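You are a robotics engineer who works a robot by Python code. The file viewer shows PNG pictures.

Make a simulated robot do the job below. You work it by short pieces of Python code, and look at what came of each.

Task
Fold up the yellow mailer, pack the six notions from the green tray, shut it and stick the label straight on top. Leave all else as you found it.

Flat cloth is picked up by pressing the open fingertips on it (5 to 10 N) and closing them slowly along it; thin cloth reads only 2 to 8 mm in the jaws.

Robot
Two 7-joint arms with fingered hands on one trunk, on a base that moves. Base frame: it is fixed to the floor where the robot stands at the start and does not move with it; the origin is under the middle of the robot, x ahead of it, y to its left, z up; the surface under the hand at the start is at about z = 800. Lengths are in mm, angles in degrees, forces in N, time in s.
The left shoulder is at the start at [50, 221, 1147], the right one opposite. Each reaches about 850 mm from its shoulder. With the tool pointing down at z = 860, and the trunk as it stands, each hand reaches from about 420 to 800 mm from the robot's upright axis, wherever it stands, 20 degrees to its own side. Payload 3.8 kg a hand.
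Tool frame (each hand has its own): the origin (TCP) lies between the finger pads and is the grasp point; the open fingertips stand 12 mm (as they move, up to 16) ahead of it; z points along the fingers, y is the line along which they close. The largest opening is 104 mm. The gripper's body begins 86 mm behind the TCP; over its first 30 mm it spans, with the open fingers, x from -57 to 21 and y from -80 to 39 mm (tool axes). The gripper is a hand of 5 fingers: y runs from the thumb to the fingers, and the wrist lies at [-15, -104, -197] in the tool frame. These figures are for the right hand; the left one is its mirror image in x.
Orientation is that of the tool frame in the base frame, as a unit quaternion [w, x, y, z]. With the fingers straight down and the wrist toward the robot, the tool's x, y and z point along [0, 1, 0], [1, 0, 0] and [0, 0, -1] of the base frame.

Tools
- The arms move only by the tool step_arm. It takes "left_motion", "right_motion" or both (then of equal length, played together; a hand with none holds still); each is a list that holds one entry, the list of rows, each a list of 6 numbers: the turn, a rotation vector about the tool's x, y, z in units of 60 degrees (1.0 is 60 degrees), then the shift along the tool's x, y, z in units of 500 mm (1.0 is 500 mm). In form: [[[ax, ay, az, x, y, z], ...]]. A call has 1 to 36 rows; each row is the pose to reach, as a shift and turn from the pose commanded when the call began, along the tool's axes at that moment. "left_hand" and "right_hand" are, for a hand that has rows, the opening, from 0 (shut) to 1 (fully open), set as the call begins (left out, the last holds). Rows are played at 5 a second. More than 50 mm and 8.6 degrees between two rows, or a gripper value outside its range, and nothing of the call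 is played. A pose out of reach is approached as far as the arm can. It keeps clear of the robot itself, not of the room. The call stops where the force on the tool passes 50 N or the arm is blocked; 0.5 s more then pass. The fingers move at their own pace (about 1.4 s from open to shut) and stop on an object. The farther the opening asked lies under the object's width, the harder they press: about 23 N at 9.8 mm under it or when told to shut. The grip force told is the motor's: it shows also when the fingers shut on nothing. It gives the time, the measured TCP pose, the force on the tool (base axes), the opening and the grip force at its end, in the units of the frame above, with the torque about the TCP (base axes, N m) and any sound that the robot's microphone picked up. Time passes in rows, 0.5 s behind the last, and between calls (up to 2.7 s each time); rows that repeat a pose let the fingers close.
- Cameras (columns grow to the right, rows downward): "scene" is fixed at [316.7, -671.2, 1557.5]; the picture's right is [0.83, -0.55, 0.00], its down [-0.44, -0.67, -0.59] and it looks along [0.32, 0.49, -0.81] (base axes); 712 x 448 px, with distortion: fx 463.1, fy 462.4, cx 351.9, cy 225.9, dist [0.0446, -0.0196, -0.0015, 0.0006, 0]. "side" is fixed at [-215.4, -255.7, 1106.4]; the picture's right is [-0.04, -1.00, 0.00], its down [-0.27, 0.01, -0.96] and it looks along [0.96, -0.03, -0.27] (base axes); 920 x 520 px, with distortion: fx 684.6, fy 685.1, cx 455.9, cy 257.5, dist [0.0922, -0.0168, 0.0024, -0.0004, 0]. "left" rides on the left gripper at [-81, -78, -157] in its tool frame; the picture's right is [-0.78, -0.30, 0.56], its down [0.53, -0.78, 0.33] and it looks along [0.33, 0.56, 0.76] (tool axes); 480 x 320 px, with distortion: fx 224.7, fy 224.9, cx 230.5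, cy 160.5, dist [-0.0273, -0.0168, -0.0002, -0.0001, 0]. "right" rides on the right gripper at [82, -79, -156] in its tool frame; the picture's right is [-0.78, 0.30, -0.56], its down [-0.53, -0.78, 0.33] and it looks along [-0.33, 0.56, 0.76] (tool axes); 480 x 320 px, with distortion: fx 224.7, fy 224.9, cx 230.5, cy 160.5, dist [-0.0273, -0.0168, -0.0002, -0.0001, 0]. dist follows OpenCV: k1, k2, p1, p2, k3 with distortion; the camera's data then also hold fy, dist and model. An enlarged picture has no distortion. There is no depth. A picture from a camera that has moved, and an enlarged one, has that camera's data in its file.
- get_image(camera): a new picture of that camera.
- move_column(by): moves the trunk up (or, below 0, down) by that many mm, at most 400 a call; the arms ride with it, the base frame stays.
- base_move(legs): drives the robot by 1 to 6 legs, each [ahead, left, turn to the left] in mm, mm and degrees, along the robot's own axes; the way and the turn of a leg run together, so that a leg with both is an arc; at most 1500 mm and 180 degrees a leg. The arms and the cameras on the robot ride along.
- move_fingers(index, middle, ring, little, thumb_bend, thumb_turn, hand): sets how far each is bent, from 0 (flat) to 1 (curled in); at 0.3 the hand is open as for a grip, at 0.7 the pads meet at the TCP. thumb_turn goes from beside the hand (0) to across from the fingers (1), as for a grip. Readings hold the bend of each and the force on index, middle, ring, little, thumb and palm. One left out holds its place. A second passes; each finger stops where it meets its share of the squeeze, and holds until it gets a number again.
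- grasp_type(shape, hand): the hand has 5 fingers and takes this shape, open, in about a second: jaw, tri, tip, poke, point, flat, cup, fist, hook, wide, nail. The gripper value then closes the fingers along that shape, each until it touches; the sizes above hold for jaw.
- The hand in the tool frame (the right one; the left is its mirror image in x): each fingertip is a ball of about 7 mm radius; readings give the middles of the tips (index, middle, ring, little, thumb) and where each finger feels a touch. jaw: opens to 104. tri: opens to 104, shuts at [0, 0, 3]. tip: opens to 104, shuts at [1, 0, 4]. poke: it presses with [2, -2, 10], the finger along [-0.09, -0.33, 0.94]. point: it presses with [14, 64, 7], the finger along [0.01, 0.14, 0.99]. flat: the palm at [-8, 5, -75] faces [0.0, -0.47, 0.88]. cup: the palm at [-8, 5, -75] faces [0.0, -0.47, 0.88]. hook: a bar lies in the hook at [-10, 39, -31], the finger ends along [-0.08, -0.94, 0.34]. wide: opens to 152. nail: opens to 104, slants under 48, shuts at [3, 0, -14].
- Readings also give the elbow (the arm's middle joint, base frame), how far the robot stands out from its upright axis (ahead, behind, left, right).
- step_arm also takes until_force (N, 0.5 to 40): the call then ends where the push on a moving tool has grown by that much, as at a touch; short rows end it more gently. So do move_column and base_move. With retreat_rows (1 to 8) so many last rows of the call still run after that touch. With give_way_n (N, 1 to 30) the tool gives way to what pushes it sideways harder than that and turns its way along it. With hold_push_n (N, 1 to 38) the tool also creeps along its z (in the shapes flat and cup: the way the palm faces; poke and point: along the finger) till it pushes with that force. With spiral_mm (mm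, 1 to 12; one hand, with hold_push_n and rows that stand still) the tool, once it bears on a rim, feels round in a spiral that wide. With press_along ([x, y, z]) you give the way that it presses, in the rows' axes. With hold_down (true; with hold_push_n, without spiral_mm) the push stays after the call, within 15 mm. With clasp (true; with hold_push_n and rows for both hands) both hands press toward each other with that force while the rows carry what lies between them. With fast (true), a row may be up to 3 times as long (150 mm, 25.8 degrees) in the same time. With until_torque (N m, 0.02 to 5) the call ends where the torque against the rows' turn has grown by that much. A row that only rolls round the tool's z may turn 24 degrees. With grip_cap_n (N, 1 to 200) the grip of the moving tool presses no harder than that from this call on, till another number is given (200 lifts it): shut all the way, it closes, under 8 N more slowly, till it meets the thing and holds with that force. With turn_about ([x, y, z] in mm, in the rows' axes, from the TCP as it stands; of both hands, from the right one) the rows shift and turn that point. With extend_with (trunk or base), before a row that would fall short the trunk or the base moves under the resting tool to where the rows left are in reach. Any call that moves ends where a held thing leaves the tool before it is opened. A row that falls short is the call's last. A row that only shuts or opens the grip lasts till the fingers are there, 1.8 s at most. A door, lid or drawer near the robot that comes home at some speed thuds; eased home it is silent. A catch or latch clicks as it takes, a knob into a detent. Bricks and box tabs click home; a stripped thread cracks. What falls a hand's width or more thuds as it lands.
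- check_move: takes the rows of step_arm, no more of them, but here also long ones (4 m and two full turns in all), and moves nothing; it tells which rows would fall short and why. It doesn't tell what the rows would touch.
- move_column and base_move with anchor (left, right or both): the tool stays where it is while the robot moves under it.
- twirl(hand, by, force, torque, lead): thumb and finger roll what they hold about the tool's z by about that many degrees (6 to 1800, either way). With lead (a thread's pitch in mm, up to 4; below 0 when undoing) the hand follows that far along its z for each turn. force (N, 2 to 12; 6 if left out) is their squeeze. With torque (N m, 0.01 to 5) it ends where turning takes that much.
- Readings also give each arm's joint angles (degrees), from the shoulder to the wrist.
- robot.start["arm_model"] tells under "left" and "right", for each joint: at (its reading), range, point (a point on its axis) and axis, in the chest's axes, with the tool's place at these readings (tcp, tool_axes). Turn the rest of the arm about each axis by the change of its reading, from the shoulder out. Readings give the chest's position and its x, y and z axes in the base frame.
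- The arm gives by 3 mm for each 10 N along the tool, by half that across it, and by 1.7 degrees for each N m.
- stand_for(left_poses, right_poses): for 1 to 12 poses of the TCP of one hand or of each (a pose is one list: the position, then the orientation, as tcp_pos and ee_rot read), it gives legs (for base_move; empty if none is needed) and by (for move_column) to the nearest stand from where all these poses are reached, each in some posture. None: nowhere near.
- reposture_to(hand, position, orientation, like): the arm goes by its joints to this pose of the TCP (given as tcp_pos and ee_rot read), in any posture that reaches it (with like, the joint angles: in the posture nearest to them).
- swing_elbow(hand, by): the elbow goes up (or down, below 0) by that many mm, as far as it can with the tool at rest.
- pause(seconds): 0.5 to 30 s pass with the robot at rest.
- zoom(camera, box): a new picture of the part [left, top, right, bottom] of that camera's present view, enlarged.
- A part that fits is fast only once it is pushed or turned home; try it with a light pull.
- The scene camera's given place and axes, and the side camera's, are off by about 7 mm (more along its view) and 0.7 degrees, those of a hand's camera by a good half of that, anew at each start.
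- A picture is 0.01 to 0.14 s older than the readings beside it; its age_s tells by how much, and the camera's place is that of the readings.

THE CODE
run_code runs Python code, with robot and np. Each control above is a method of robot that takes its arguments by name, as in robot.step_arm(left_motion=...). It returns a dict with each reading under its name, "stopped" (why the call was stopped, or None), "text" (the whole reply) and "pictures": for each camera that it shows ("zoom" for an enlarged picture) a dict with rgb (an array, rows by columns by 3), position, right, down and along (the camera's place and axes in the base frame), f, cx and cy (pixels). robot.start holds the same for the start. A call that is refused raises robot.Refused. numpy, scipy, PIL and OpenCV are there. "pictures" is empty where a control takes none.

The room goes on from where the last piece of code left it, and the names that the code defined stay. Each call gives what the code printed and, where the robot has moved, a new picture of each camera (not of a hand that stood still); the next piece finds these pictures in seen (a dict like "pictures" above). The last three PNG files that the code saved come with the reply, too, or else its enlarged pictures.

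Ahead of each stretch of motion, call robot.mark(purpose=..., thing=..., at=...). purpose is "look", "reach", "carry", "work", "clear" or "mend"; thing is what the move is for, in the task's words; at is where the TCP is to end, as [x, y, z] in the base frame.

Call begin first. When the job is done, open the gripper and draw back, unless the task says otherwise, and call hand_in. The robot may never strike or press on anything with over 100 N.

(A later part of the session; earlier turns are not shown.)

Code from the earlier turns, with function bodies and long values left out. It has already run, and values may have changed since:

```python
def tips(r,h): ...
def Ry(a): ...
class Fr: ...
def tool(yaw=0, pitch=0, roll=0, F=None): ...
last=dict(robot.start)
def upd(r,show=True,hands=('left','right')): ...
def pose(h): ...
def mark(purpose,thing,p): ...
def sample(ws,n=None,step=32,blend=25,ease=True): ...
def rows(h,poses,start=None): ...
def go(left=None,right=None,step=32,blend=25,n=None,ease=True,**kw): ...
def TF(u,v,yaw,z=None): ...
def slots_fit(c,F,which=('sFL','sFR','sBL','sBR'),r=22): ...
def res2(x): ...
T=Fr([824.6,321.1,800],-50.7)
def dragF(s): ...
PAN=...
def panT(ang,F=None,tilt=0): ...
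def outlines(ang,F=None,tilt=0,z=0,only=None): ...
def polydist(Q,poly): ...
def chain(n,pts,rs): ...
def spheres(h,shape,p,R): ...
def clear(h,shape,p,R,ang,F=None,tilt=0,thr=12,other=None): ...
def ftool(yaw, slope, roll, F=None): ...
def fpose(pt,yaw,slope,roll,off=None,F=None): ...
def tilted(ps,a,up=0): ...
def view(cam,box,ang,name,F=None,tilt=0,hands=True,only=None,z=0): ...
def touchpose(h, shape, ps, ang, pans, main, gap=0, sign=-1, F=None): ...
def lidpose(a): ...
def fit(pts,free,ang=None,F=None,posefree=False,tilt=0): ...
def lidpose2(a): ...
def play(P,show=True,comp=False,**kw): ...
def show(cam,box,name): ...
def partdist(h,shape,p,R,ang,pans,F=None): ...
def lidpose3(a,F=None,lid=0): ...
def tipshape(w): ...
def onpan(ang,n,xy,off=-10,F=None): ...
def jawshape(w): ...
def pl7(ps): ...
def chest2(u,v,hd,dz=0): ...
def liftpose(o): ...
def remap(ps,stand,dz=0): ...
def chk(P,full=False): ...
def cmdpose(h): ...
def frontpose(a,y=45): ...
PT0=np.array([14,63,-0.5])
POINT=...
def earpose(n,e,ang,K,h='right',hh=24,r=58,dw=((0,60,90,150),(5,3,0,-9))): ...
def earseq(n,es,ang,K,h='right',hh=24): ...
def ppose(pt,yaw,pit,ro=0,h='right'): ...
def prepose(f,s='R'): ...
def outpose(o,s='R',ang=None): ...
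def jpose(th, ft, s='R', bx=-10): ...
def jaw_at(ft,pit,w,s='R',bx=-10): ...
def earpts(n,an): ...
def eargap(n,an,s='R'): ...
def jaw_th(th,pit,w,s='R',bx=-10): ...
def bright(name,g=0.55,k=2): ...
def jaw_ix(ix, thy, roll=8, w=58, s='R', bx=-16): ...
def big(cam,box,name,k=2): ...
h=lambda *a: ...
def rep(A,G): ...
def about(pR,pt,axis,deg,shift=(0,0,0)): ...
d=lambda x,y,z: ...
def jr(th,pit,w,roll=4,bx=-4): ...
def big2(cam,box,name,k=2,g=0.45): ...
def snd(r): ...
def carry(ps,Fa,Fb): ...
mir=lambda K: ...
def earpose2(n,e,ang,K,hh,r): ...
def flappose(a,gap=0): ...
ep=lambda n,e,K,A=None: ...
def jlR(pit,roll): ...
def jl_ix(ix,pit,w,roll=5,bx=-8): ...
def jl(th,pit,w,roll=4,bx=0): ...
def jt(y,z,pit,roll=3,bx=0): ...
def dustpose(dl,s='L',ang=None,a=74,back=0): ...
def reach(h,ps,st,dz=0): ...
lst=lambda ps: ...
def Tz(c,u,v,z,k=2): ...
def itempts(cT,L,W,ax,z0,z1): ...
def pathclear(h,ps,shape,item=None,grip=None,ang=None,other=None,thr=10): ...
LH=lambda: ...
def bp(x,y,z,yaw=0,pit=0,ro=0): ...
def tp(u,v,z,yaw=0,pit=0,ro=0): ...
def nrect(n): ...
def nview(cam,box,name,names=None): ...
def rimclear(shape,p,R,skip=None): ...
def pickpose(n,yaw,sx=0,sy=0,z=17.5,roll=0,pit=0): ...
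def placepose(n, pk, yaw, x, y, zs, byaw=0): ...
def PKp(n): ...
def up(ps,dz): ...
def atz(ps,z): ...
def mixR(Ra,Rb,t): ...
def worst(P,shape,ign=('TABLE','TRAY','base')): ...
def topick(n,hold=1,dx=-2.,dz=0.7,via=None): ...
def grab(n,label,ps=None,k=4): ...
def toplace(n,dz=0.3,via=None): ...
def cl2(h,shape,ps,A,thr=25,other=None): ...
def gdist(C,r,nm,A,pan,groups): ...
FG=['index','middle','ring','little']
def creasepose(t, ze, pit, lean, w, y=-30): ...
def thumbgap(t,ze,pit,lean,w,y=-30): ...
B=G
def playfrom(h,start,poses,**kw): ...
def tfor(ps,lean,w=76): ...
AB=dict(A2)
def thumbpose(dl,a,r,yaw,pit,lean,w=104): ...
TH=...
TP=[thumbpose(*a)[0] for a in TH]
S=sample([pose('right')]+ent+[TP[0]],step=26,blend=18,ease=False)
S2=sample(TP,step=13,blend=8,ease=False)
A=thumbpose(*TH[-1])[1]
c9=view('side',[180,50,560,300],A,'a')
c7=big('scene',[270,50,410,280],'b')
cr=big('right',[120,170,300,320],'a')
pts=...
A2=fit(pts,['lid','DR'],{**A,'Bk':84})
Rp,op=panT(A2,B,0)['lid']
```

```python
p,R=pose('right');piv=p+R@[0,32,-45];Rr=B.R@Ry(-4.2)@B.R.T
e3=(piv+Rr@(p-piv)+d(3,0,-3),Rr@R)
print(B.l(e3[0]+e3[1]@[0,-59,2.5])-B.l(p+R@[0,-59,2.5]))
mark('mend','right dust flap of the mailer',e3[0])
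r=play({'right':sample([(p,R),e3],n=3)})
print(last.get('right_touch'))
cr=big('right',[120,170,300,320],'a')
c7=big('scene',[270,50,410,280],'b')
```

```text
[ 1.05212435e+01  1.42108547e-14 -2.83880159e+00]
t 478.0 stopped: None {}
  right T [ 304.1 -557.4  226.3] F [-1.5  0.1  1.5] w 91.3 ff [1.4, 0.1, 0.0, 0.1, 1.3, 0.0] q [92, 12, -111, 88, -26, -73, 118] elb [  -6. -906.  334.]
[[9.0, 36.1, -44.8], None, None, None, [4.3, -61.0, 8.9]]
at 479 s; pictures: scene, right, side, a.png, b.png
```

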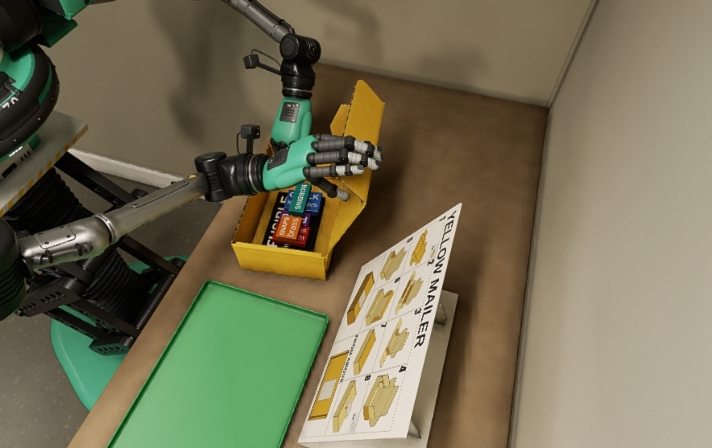

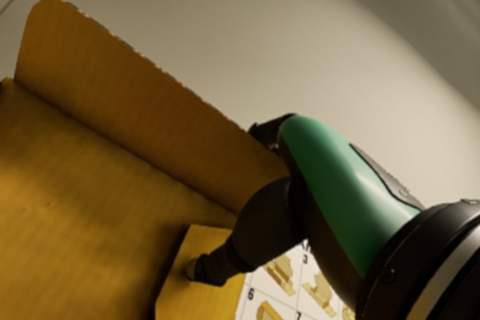

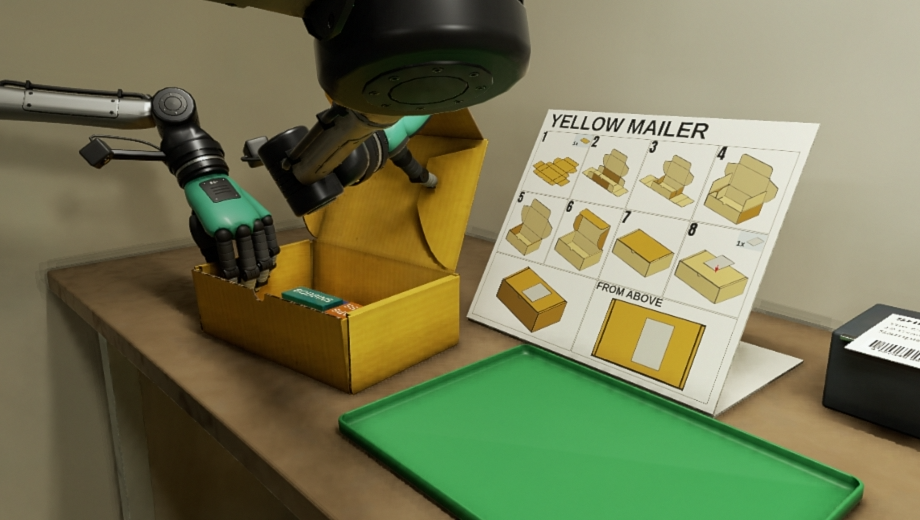

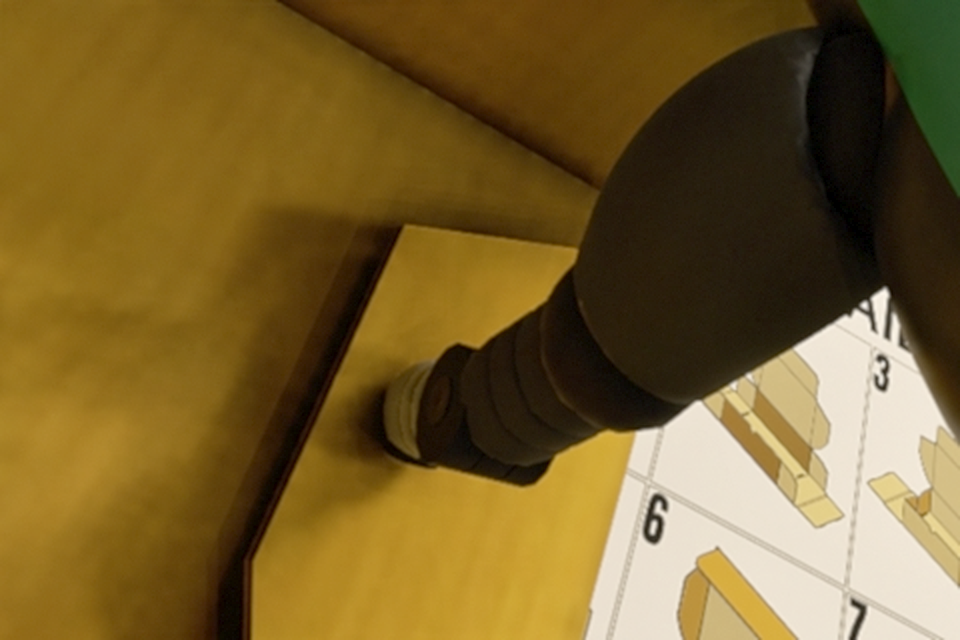

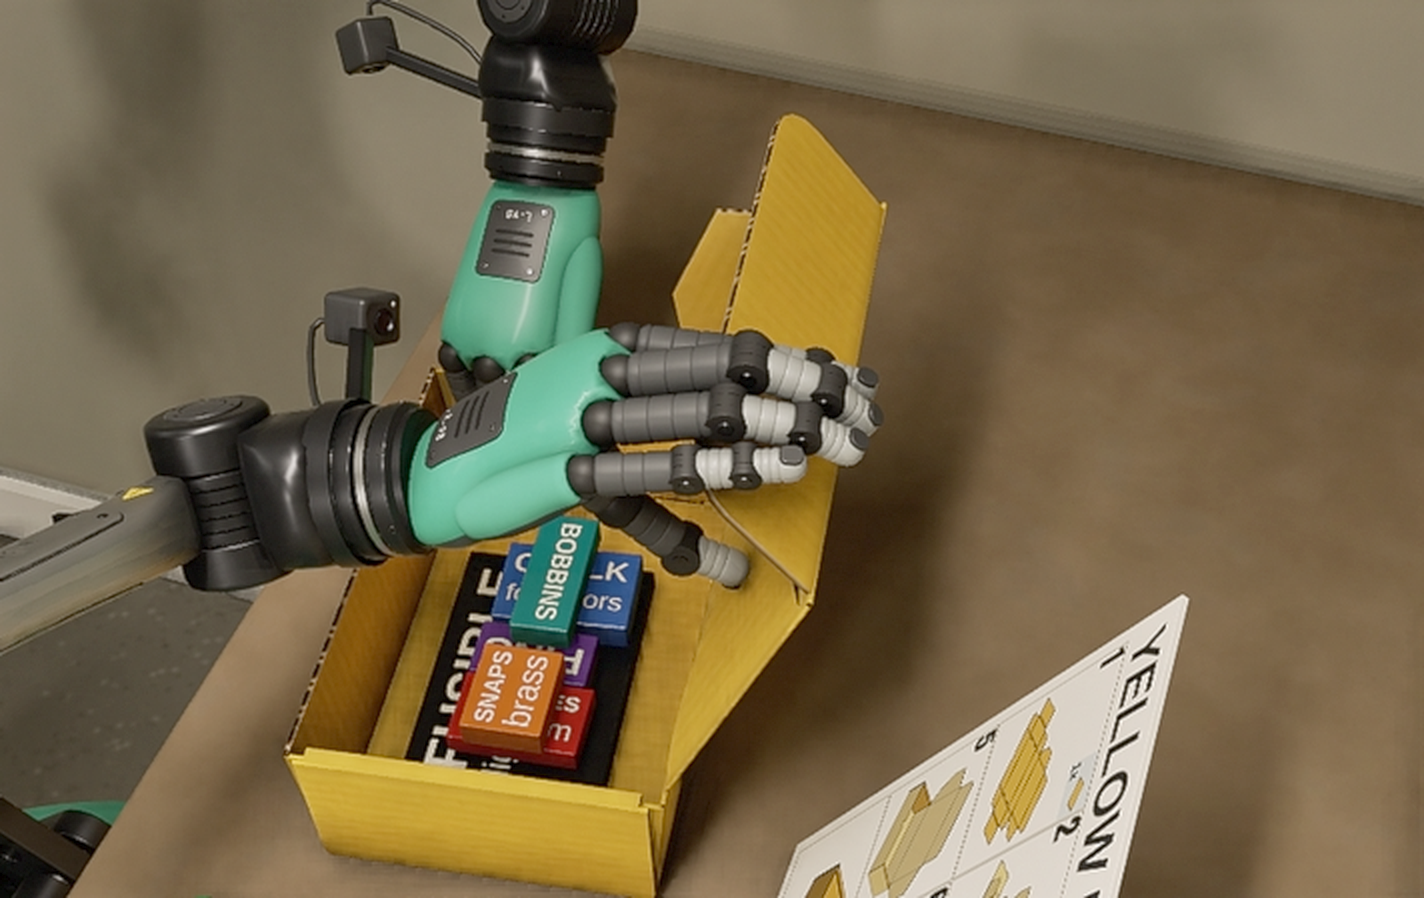

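```python
AB.update({'DR':93,'lid':-8,'tuck':56})
def closepose(phi,t,pit,w=58,y=0,gapf=0,Bk=85.5,yaw=0):
    A=dict(AB);A['Bk']=Bk;A['lid']=90+phi-Bk;A['tuck']=t;R=tool(yaw,pit,0,F=B);sh=jawshape(w);TT=panT(A,B,0)
    th=np.array([0,-(w/2+7),2.5]);lo,hi_=8.,70.
    def at(r):
        p=onpan(A,'tuck',(313+r,y),-11)-R@th
        nrm=-TT['tuck'][0][:,2]
        C,rr,nm=spheres('right',sh,p,R);nm=np.array(nm);dd=gdist(C,rr,nm,A,'tuck',['thumb'])
        p=p-nrm*min(dd,0);C=C-nrm*min(dd,0)
        m=np.isin(nm,FG);Q=(C[m]-TT['lid'][1])@TT['lid'][0]
        df=polydist(Q,PAN['lid'][3])-rr[m];inside=((Q[:,2]>-1.5)&(Q[:,0]<325)).any()
        return p,(-9 if inside else df.min()),313-Q[df.argmin(),0]
    for r in np.arange(10,70,.5):
        p,df,sf=at(r)
        if df<=gapf: break
    return (p,R),A,r,sf,df
CL=[(-12,92,-17),(0,95,-14),(15,97,-10),(30,99,-3),(45,100,6),(55,101,13),(62,101,19),(66,101,22),(70,100,25)]
for a in CL:
    ps,A,r_,sf,df=closepose(*a);q,e,_=reach('right',ps,(-336,-653,0))
    print(a,r_,round(sf),round(df,1),B.l(ps[0]).round(0),'tip',B.l(onpan(A,'tuck',(385,0),-3)).round(0),cl2('right',jawshape(58),ps,A,thr=12),q.round(0),round(e))
print(B.l(onpan(AB,'F',(-158,50),0)),B.l(onpan(AB,'SL',(0,208),-3)),B.l(onpan(AB,'SL',(0,215),-3)))
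```

```text
(-12, 92, -17) 62.5 0 -0.2 [ 94.  -0. 240.] tip [ 48.   0. 242.] {'lid:index': -0.0, 'lid:middle': -0.0, 'lid:ring': 2.0, 'tuck:index': 1.0, 'tuck:middle': 1.0, 'tuck:ring': 3.0, 'tuck:thumb': 0.0} [104. -23. -67.  10.  62. -82.  30.] 95
(0, 95, -14) 60.0 15 -0.1 [ 61.  -0. 229.] tip [ 14.   0. 226.] {'lid:index': 0.0, 'lid:little': 6.0, 'lid:middle': -0.0, 'lid:ring': 2.0, 'tuck:index': 6.0, 'tuck:little': 7.0, 'tuck:middle': 8.0, 'tuck:ring': 7.0, 'tuck:thumb': -0.0} [ 82. -19. -43.  50.  26. -98.  38.] 0
(15, 97, -10) 55.0 29 -0.1 [ 28.   0. 210.] tip [-21.   0. 200.] {'lid:index': 0.0, 'lid:little': 8.0, 'lid:middle': -0.0, 'lid:ring': 2.0, 'tuck:thumb': -0.0} [  71.  -15.  -45.   70.   20. -103.   43.] 0
(30, 99, -3) 50.0 39 -0.3 [  0.   0. 187.] tip [-48.   0. 166.] {'lid:index': -0.0, 'lid:little': 11.0, 'lid:middle': -0.0, 'lid:ring': 3.0, 'tuck:thumb': 0.0} [  60.  -11.  -48.   86.   11. -104.   45.] 0
(45, 100, 6) 45.5 45 -0.4 [-21.   0. 160.] tip [-66.   0. 128.] {'lid:index': -0.0, 'lid:middle': -0.0, 'lid:ring': 3.0, 'tuck:thumb': -0.0} [  49.   -8.  -52.   98.   -1. -100.   46.] 0
(55, 101, 13) 42.5 48 -0.0 [-32.  -0. 141.] tip [-71.  -0. 100.] {'lid:index': 0.0, 'lid:middle': -0.0, 'lid:ring': 3.0, 'tuck:thumb': 0.0} [ 42.  -6. -55. 104. -12. -95.  46.] 0
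(62, 101, 19) 42.0 49 -0.4 [-38.   0. 126.] tip [-73.   0.  81.] {'lid:index': -0.0, 'lid:middle': -0.0, 'lid:ring': 3.0, 'tuck:thumb': -0.0} [ 35.  -4. -58. 107. -20. -89.  47.] 0
(66, 101, 22) 41.0 50 -0.3 [-41.   0. 118.] tip [-73.   0.  70.] {'lid:index': 0.0, 'lid:middle': -0.0, 'lid:ring': 3.0, 'tuck:thumb': 0.0} [ 32.  -3. -59. 108. -25. -85.  48.] 0
(70, 100, 25) 40.0 50 -0.2 [-44.   0. 109.] tip [-73.  -0.  59.] {'F:thumb': 10.0, 'lid:index': 0.0, 'lid:middle': -0.0, 'lid:ring': 3.0, 'tuck:thumb': -0.0} [ 30.  -2. -60. 108. -29. -82.  50.] 0
[-84.62443347  50.          76.37724067] [-2.50389099e-15  1.29388229e+02  7.89488887e+01] [2.36695353e-14 1.22626748e+02 8.07606221e+01]
at 479 s; pictures: none, as the robot has not moved
```

```python
YC=-50;WC=56
CL=[(-12,97,-14),(0,98,-12),(15,99,-8),(30,100,-2),(45,100,7),(55,101,14),(62,101,20),(66,101,23),(70,100,26)]
CQ=[]
for a in CL:
    ps,A,r_,sf,df=closepose(*a,w=WC,y=YC);q,e,_=reach('right',ps,(-336,-653,0));CQ.append((ps,A))
    print(a,r_,round(sf),round(df,1),B.l(ps[0]).round(0),'tip',B.l(onpan(A,'tuck',(385,0),-3)).round(0),q.round(0),round(e))
def thumbon(phi,t,r,pit,gap=0,w=WC,y=YC):
    A=dict(AB);A['lid']=90+phi-A['Bk'];A['tuck']=t;R=tool(0,pit,0,F=B)
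    return (onpan(A,'tuck',(313+r,y),-11-gap)-R@[0,-(w/2+7),2.5],R),A
PRE=[thumbon(-13,56,58,2,14),thumbon(-13,56,58,-2),thumbon(-13,75,59,-9),thumbon(-13,88,60,-13)]
for ps,A in PRE: print(B.l(ps[0]).round(0),cl2('right',jawshape(WC),ps,A,thr=15),reach('right',ps,(-336,-653,0))[1])
# way out from the dust flap
out=[TP[4],TP[3],TP[2],(B.w([62,-100,248]),tool(14,58,0,F=B)),(B.w([38,-80,285]),tool(8,45,0,F=B)),(B.w([62,-58,322]),tool(2,24,0,F=B)),PRE[0][0]]
Aq=dict(AB);Aq['lid']=90-13-Aq['Bk']
for ps in sample(out[2:],step=25,blend=20,ease=False): print('  ',B.l(ps[0]).round(0),cl2('right',jawshape(104),ps,Aq,thr=20))
r=robot.check_move(right_motion=[rows('right',out+[x[0] for x in PRE[1:]]+[x[0] for x in CQ])]);print(r['text'][:500])
```

```text
(-12, 97, -14) 60.5 2 -0.3 [ 93. -50. 237.] tip [ 47.  -0. 236.] [ 86. -16. -41.  44.  29. -95.  32.] 0
(0, 98, -12) 58.5 15 -0.1 [ 62. -50. 228.] tip [ 15.  -0. 223.] [  77.  -11.  -42.   63.   26. -102.   37.] 0
(15, 99, -8) 54.5 28 -0.5 [ 28. -50. 210.] tip [-20.  -0. 198.] [  67.   -7.  -43.   80.   20. -105.   40.] 0
(30, 100, -2) 49.0 38 -0.3 [  0. -50. 188.] tip [-47.   0. 165.] [  58.   -4.  -45.   94.   13. -105.   42.] 0
(45, 100, 7) 44.5 43 -0.2 [-22. -50. 162.] tip [-66.   0. 128.] [  46.   -1.  -49.  106.    0. -100.   42.] 0
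(55, 101, 14) 42.0 46 -0.2 [-33. -50. 142.] tip [-71.  -0. 100.] [ 38.   1. -51. 112. -10. -94.  42.] 0
(62, 101, 20) 41.0 46 -0.0 [-39. -50. 127.] tip [-73.   0.  81.] [ 31.   3. -53. 115. -19. -87.  43.] 0
(66, 101, 23) 40.5 47 -0.4 [-42. -50. 118.] tip [-73.   0.  70.] [ 28.   3. -53. 116. -23. -83.  44.] 0
(70, 100, 26) 39.5 47 -0.2 [-45. -50. 110.] tip [-73.  -0.  59.] [ 24.   4. -54. 116. -28. -78.  45.] 0
[135. -50. 289.] {'tuck:thumb': 14.0} 0.007608860051795352
[124. -50. 277.] {'tuck:thumb': -0.0} 0.008681956322867161
[109. -50. 260.] {'tuck:thumb': 0.0} 0.014379481507087108
[101. -50. 246.] {'lid:index': 6.0, 'lid:middle': 6.0, 'lid:ring': 10.0, 'tuck:index': 6.0, 'tuck:middle': 6.0, 'tuck:ring': 9.0, 'tuck:thumb': -0.0} 0.02048496823607163
   [ 65. -99. 248.] {'DR:thumb': 3.0, 'tuck:index': 12.0}
   [ 54. -94. 260.] {'DR:thumb': 20.0}
   [ 46. -87. 272.] {}
   [ 40. -80. 284.] {}
   [ 43. -75. 293.] {}
   [ 49. -70. 302.] {}
   [ 54. -65. 310.] {}
   [ 60. -60. 318.] {}
   [ 70. -57. 318.] {}
   [ 86. -55. 311.] {}
   [102. -54. 304.] {}
   [119. -52. 297.] {'tuck:thumb': 6.0}
   [135. -50. 289.] {'tuck:thumb': -4.0}
every row is in reach
right fingertips at the last pose, as now bent (base frame): [[509.0, -172.0, 936.0], [498.0, -185.0, 935.0], [486.0, -197.0, 939.0], [467.0, -200.0, 955.0], [428.0, -106.0, 887.0]]
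at 481 s; pictures: scene, side
```

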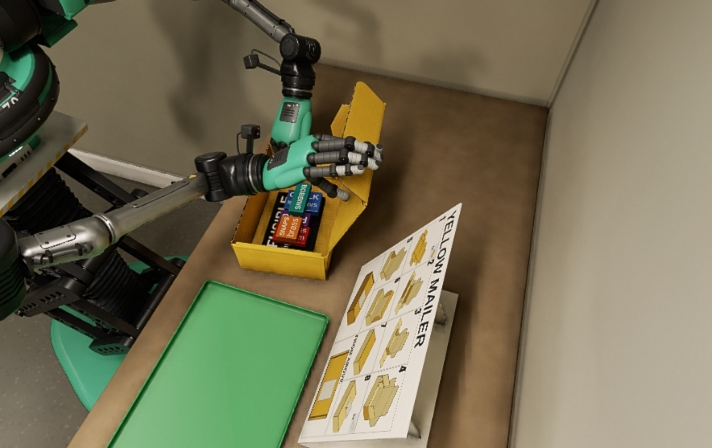

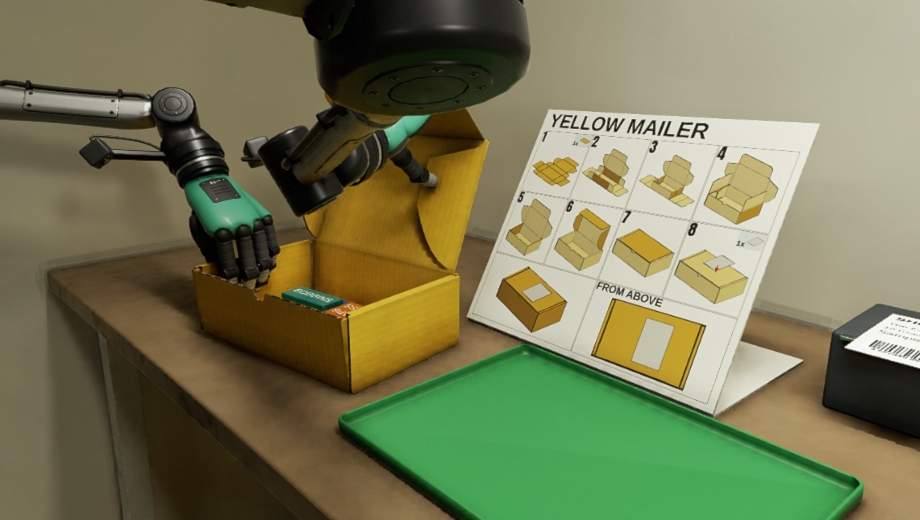

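```python
mark('clear','right dust flap of the mailer',out[4][0])
r=go(right=out[:5],step=22,blend=15)
c7=big('scene',[270,50,410,280],'a')
c9=big('side',[180,50,560,300],'b')
```

```text
t 483.5 stopped: None {}
  right T [ 213.7 -586.2  289.5] F [-0.2  0.2 -0.1] w 99.3 ff [0.0, 0.1, 0.1, 0.0, 0.0, 0.0] q [111, 27, -105, 118, 11, -70, 101] elb [ -28. -978.  425.]
at 484 s; pictures: scene, right, side, a.png, b.png
```

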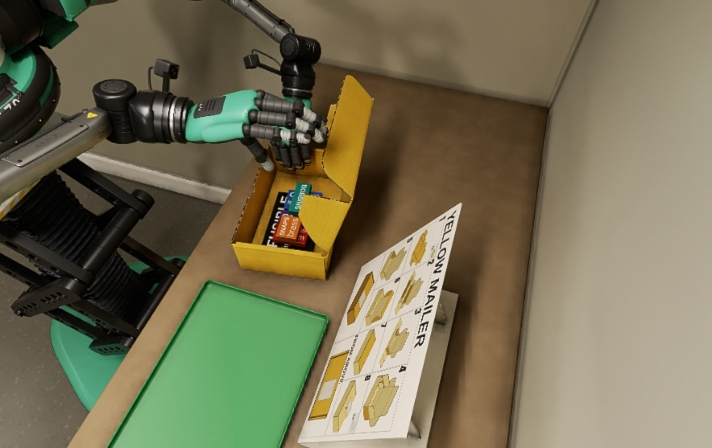

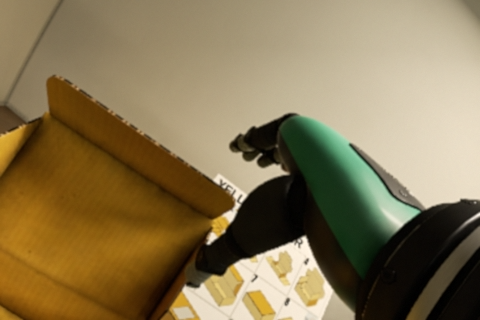

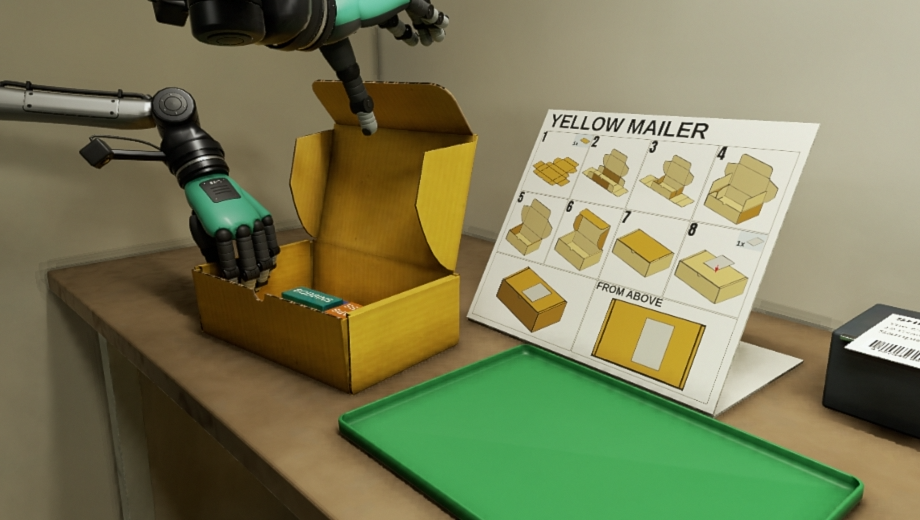

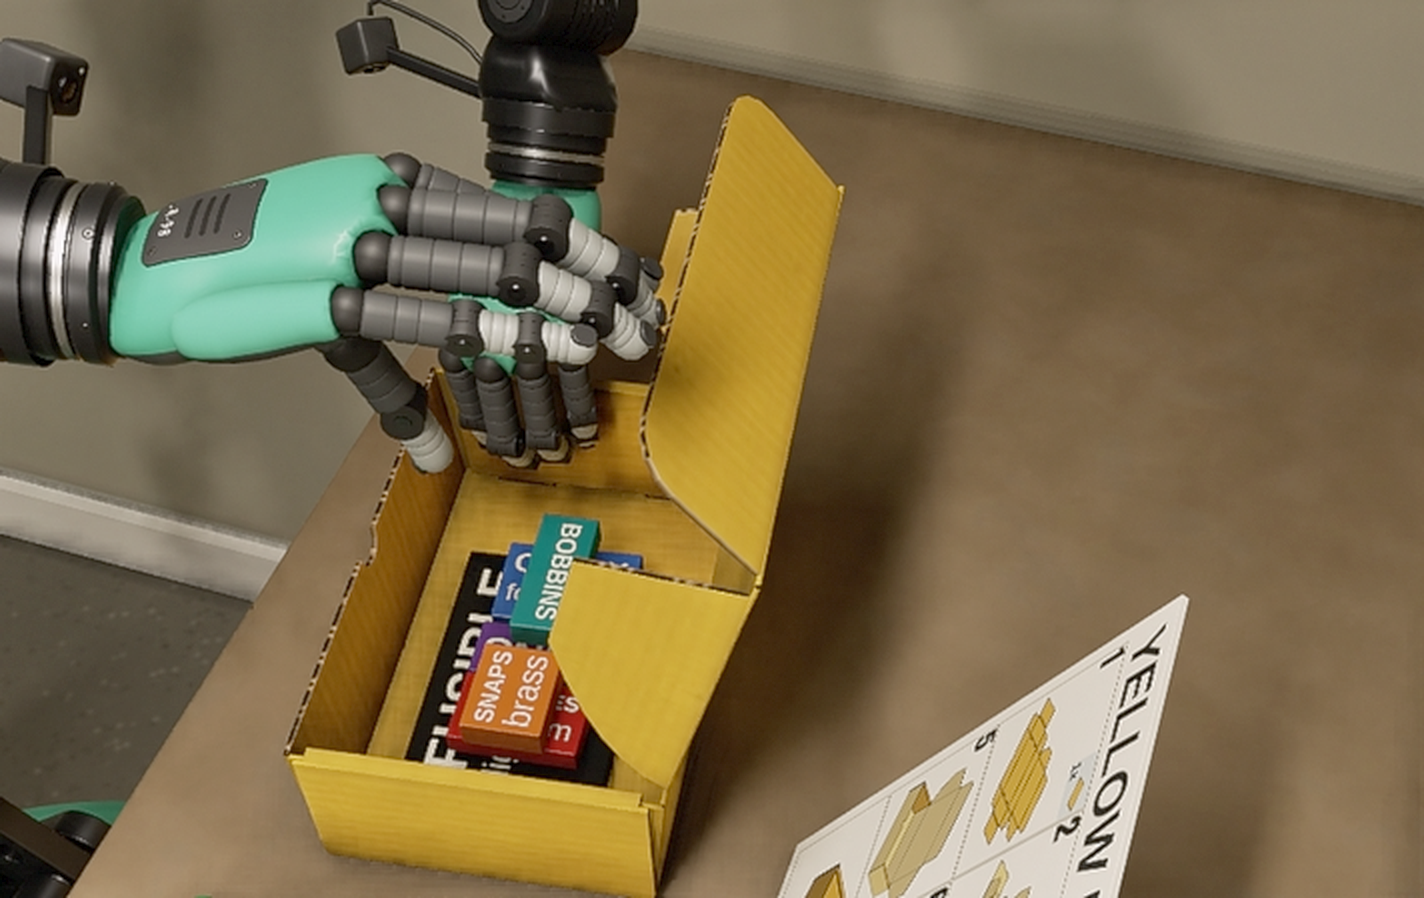

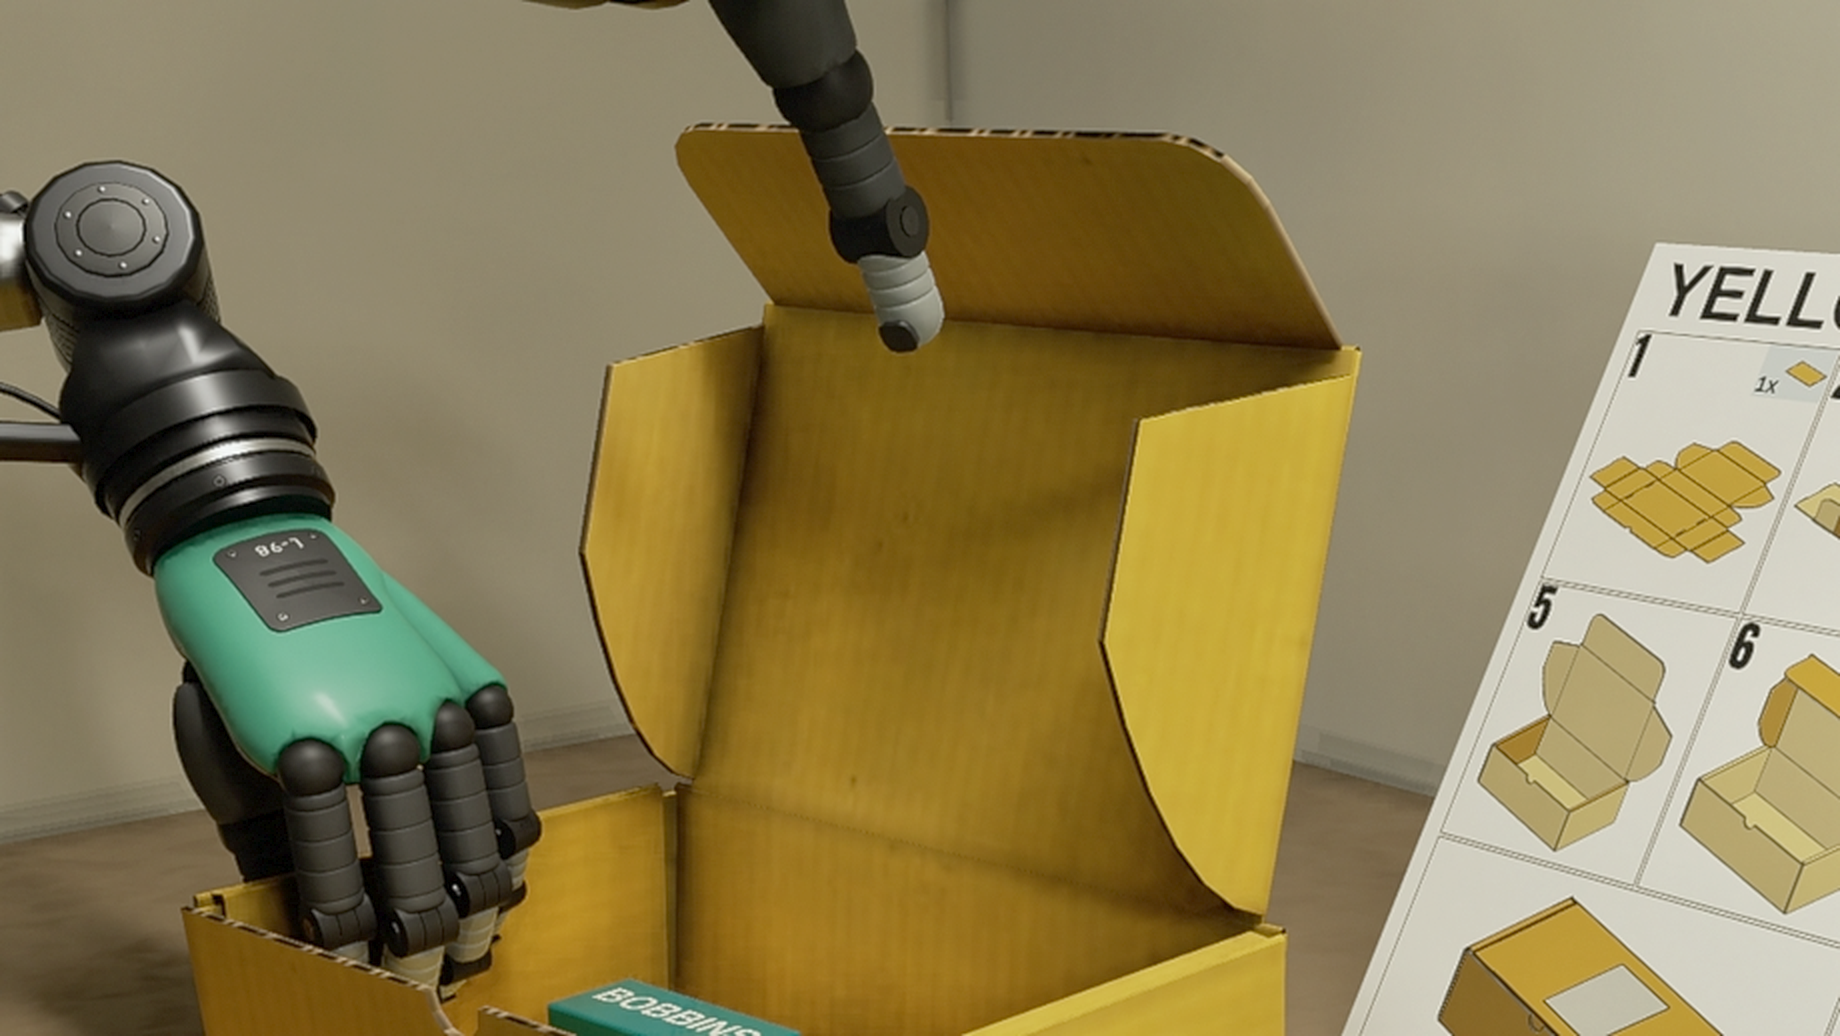

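```python
pts=[(c7,'OR',(-80,-129,-1.5),h(326,850)),(c7,'OR',(80,-208,-1.5),h(644,810)),(c7,'F',(-158,-125.5,-1.5),h(288,750)),(c7,'F',(-158,125.5,-1.5),h(431,370)),
(c7,'DR',(281.5,-187.5,-1.5),h(575,560)),(c7,'DR',(226,-187.5,-3),h(549,637)),(c7,'lid',(313,118.5,-1.5),h(841,188)),(c7,'lid',(313,-118.5,-1.5),h(758,580)),(c7,'tuck',(385,92,-1.5),h(730,105)),
(c9,'DR',(281.5,-187.5,-1.5),h(1137,420)),(c9,'DR',(226,-187.5,-1.5),h(1102,642)),(c9,'DL',(281.5,187.5,-1.5),h(608,365)),(c9,'DL',(226,187.5,-1.5),h(582,553)),
(c9,'lid',(313,118.5,0),h(766,305)),(c9,'lid',(313,-118.5,-1.5),h(1358,348)),(c9,'tuck',(385,92,-1.5),h(694,126)),(c9,'tuck',(385,-92,-1.5),h(1180,138)),(c9,'F',(-158,125.5,-1.5),h(184,908)),(c9,'lid',(158.5,-118.5,-1.5),h(1263,920))]
A2,G=fit(pts,['F','Bk','lid','DL','DR','tuck'],AB,F=B,posefree=True)
AB=dict(A2);print(AB['Bk']+AB['lid']-90)
PTL=PT0*[-1,1,1]
def lpress(z,x=-5,y=126.5,yaw=-68,pit=14):
    R=tool(yaw,pit,0,F=B);return (B.w([x,y,z])-R@PTL,R)
lp=lpress(88);print(B.l(lp[0]),reach('left',lp,(-336,-653,0))[1],T.l(lp[0]+lp[1]@[15,-104,-197]))
for phi in(0,30,50,60,70,80,88):
    A=dict(AB);A['lid']=90+phi-A['Bk'];A['tuck']=100
    print(phi,cl2('left',POINT,lp,A,thr=14))
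for ps,A in CQ: print(clear('right',jawshape(WC),*ps,A,thr=-99,other=('left',POINT,*lp)),end='')
```

```text
{'F': 87.0, 'Bk': 84.7, 'lid': -10.4, 'DR': 101.7, 'FL': 90, 'FR': 90, 'BL': 90, 'BR': 90, 'OL': 90, 'OR': 90, 'SL': 75, 'SR': 75, 'IL': 105, 'IR': 105, 'DL': 102.6, 'tuck': 54.6} res [0.2, 1.1, 0.2, -0.9, -0.7, 2.0, 1.2, -2.4, 0.5, -0.8, 0.3, 1.4, 0.2, -1.4, 0.2, 3.2, 0.3, 0.1, 0.1, 0.6, -0.4, 0.1, 0.5, 0.3, -0.5, 0.0, -1.7, -0.6, 1.1, 1.3, 0.9, -0.3, -2.2, -0.3, -0.7, -0.6, -0.0, 1.9] [ 163.8 -514.3    3. ] 9.1
-15.700000000000003
[-14.87330139 188.30981876  72.27377271] 0.0010925826208809833 [  58.86910775 -194.2370579   241.26215365]
0 {'IL:index': 2.0, 'OL:index': 3.0, 'SL:index': 0.0}
30 {'IL:index': 2.0, 'OL:index': 3.0, 'SL:index': 0.0}
50 {'DL:index': 10.0, 'IL:index': 2.0, 'OL:index': 3.0, 'SL:index': 0.0}
60 {'DL:index': 7.0, 'IL:index': 2.0, 'OL:index': 3.0, 'SL:index': 0.0}
70 {'DL:index': 3.0, 'IL:index': 2.0, 'OL:index': 3.0, 'SL:index': 0.0, 'lid:index': 9.0}
80 {'DL:index': -0.0, 'IL:index': 2.0, 'OL:index': 3.0, 'SL:index': 0.0, 'lid:index': 1.0}
88 {'DL:index': 3.0, 'IL:index': 2.0, 'OL:index': 3.0, 'SL:index': 0.0, 'lid:index': 3.0}
{}{}{}{}{}{}{}{}{}
at 484 s; pictures: none, as the robot has not moved
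```

```python
B=Fr((B.o+G.o)/2,(B.yaw+G.yaw)/2);AB['F']=86
CL=[(-15,99,-14),(0,99,-12),(15,99,-8),(30,100,-2),(45,100,7),(55,101,14),(62,101,20),(66,101,23),(70,100,26)]
CQ=[]
for a in CL:
    ps,A,r_,sf,df=closepose(*a,w=WC,y=YC,Bk=85);CQ.append((ps,A))
    if a[0]<10: print(a,r_,round(sf),round(df,1),B.l(ps[0]).round(0),reach('right',ps,(-336,-653,0))[1])
PRE=[thumbon(-15.7,55,58,2,12),thumbon(-15.7,55,58,-2),thumbon(-15.7,75,59,-9),thumbon(-15.7,88,60,-13)]
lp=lpress(88,pit=19);lpre=lpress(108,y=128,pit=19)
pl_,Rl_=pose('left');cl_=cmdpose('left')
WL=[(pl_+d(0,5,1),Rl_),(pl_+d(0,9,66),Rl_),(lpre[0]+d(0,-8,12),mixR(Rl_,lpre[1],.7)),lpre]
WR=[(B.w([58,-62,322]),tool(2,24,0,F=B)),(B.w([105,-52,312]),tool(0,8,0,F=B)),PRE[0][0]]
n=12
SL_=[WL[0]]*2+sample(WL,n=n-2,blend=20);SR_=sample([pose('right')]+WR,n=n,blend=25)
for a,b in zip(SL_,SR_): print(B.l(a[0]).round(0),cl2('left',jawshape(40),a,AB,thr=10),B.l(b[0]).round(0),cl2('right',jawshape(WC),b,AB,thr=15,other=('left',jawshape(40),*a)))
print(B.l(cl_[0])-B.l(pl_),last['left_ft_force'])
```

```text
(-15, 99, -14) 60.5 0 -0.2 [102. -50. 236.] 0.022784179040239487
(0, 99, -12) 58.5 16 -0.1 [ 62. -50. 227.] 0.0019418122101152314
[-39. 127.  38.] {} [ 39. -78. 288.] {}
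[-39. 127.  38.] {} [ 42. -76. 293.] {}
[-39. 128.  45.] {} [ 46. -72. 301.] {}
[-39. 129.  67.] {} [ 51. -68. 309.] {}
[-39. 131.  96.] {} [ 55. -64. 317.] {}
[-34. 141. 102.] {} [ 63. -61. 321.] {}
[-28. 153. 101.] {} [ 77. -58. 318.] {}
[-22. 165. 100.] {} [ 92. -55. 315.] {}
[-16. 177.  99.] {} [107. -52. 310.] {}
[-14. 184.  94.] {} [127. -51. 298.] {'tuck:thumb': 5.0}
[-14. 187.  89.] {} [140. -50. 290.] {'tuck:thumb': 10.0}
[-14. 188.  87.] {} [144. -50. 288.] {'tuck:thumb': 12.0}
[ 0.59358694 -0.57965562 -9.19531734] [0.9, 2.9, 16.7]
at 484 s; pictures: none, as the robot has not moved
```

```python
WR=[(B.w([58,-62,324]),tool(2,24,0,F=B)),(B.w([115,-52,318]),tool(0,8,0,F=B)),PRE[0][0]]
SR_=sample([pose('right')]+WR,n=n,blend=25)
mark('reach','lid and tuck flap of the mailer',PRE[0][0][0])
r=play({'left':SL_,'right':SR_},comp=True,left_hand=40/104,right_hand=WC/104)
upd(robot.grasp_type(shape='point',hand='left'),hands=['left'])
print(B.l(tips(last,'left')[0]).round(1))
c=view('scene',[230,20,430,290],AB,'a')
```

```text
t 486.9 stopped: None {}
  left T [ 119.2 -329.6   91.2] F [-1.   0.5  0.3] w 40.2 ff [0.0, 0.1, 0.0, 0.1, 0.0, 0.0] q [33, 88, -46, 102, 144, -42, -80] elb [-260. -136.  352.]
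  right T [ 313.6 -542.3  289.5] F [ 0.3  0.9 -0.3] w 55.6 ff [0.1, 0.1, 0.0, 0.0, 0.0, 0.0] q [110, -5, -91, 47, 73, -70, 48] elb [ -12. -814.  435.]
t 488.5 stopped: None {}
  left T [ 119.3 -329.5   91.2] F [-0.2  0.2  0.7] w 0.0 ff [0.0, 0.0, 0.0, 0.0, 0.0, 0.0] q [33, 88, -46, 102, 144, -42, -80] elb [-260. -136.  352.]
[ -5.5 127.9 110.7]
at 489 s; pictures: scene, right, left, side, a.png
```

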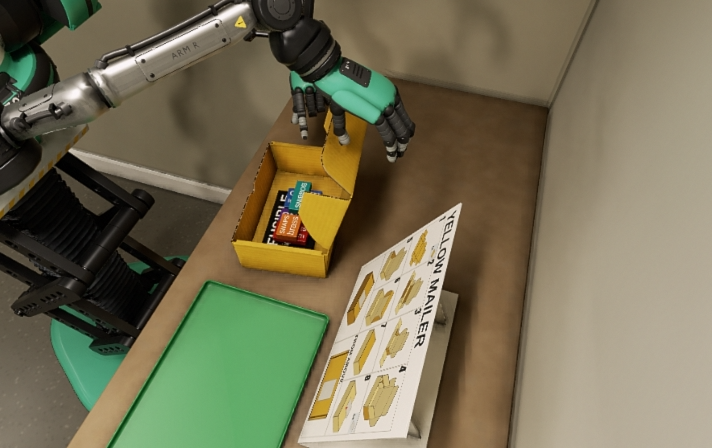

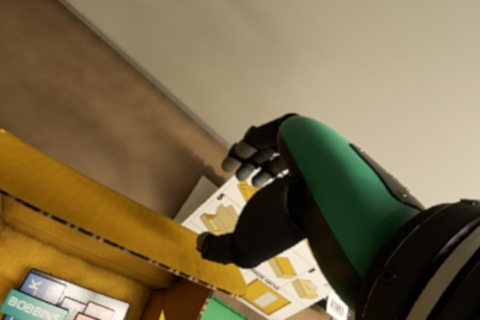

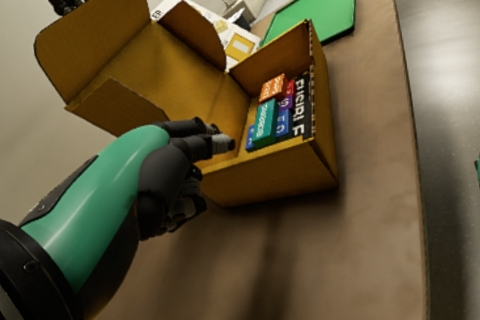

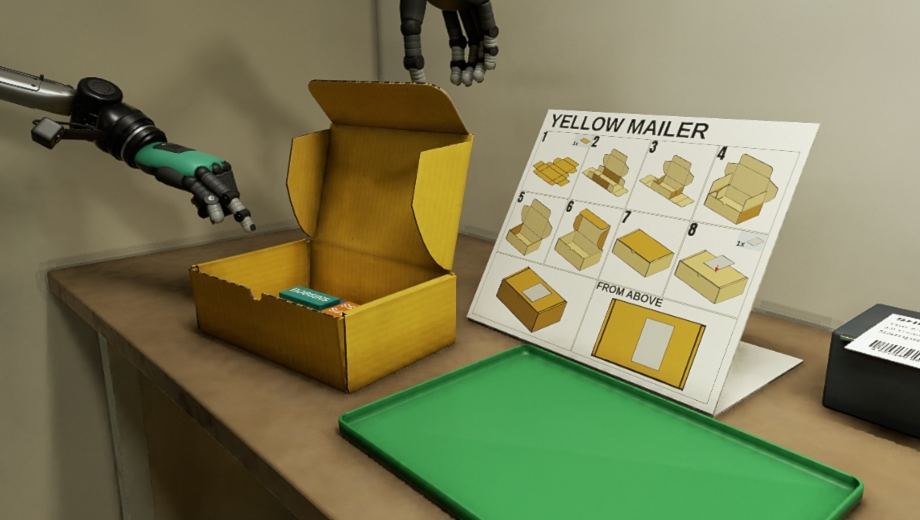

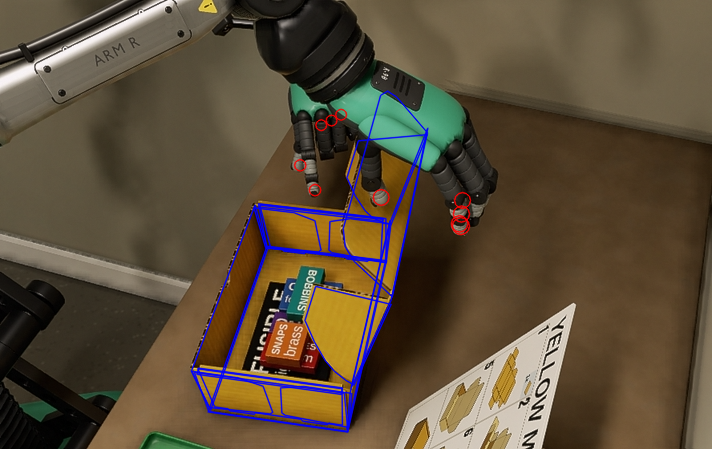

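```python
c7=big('scene',[220,120,370,290],'a')
c9=big('side',[180,200,480,400],'b')
cL=big('left',[180,0,380,220],'c')
```

```text
at 489 s; pictures: a.png, b.png, c.png
```

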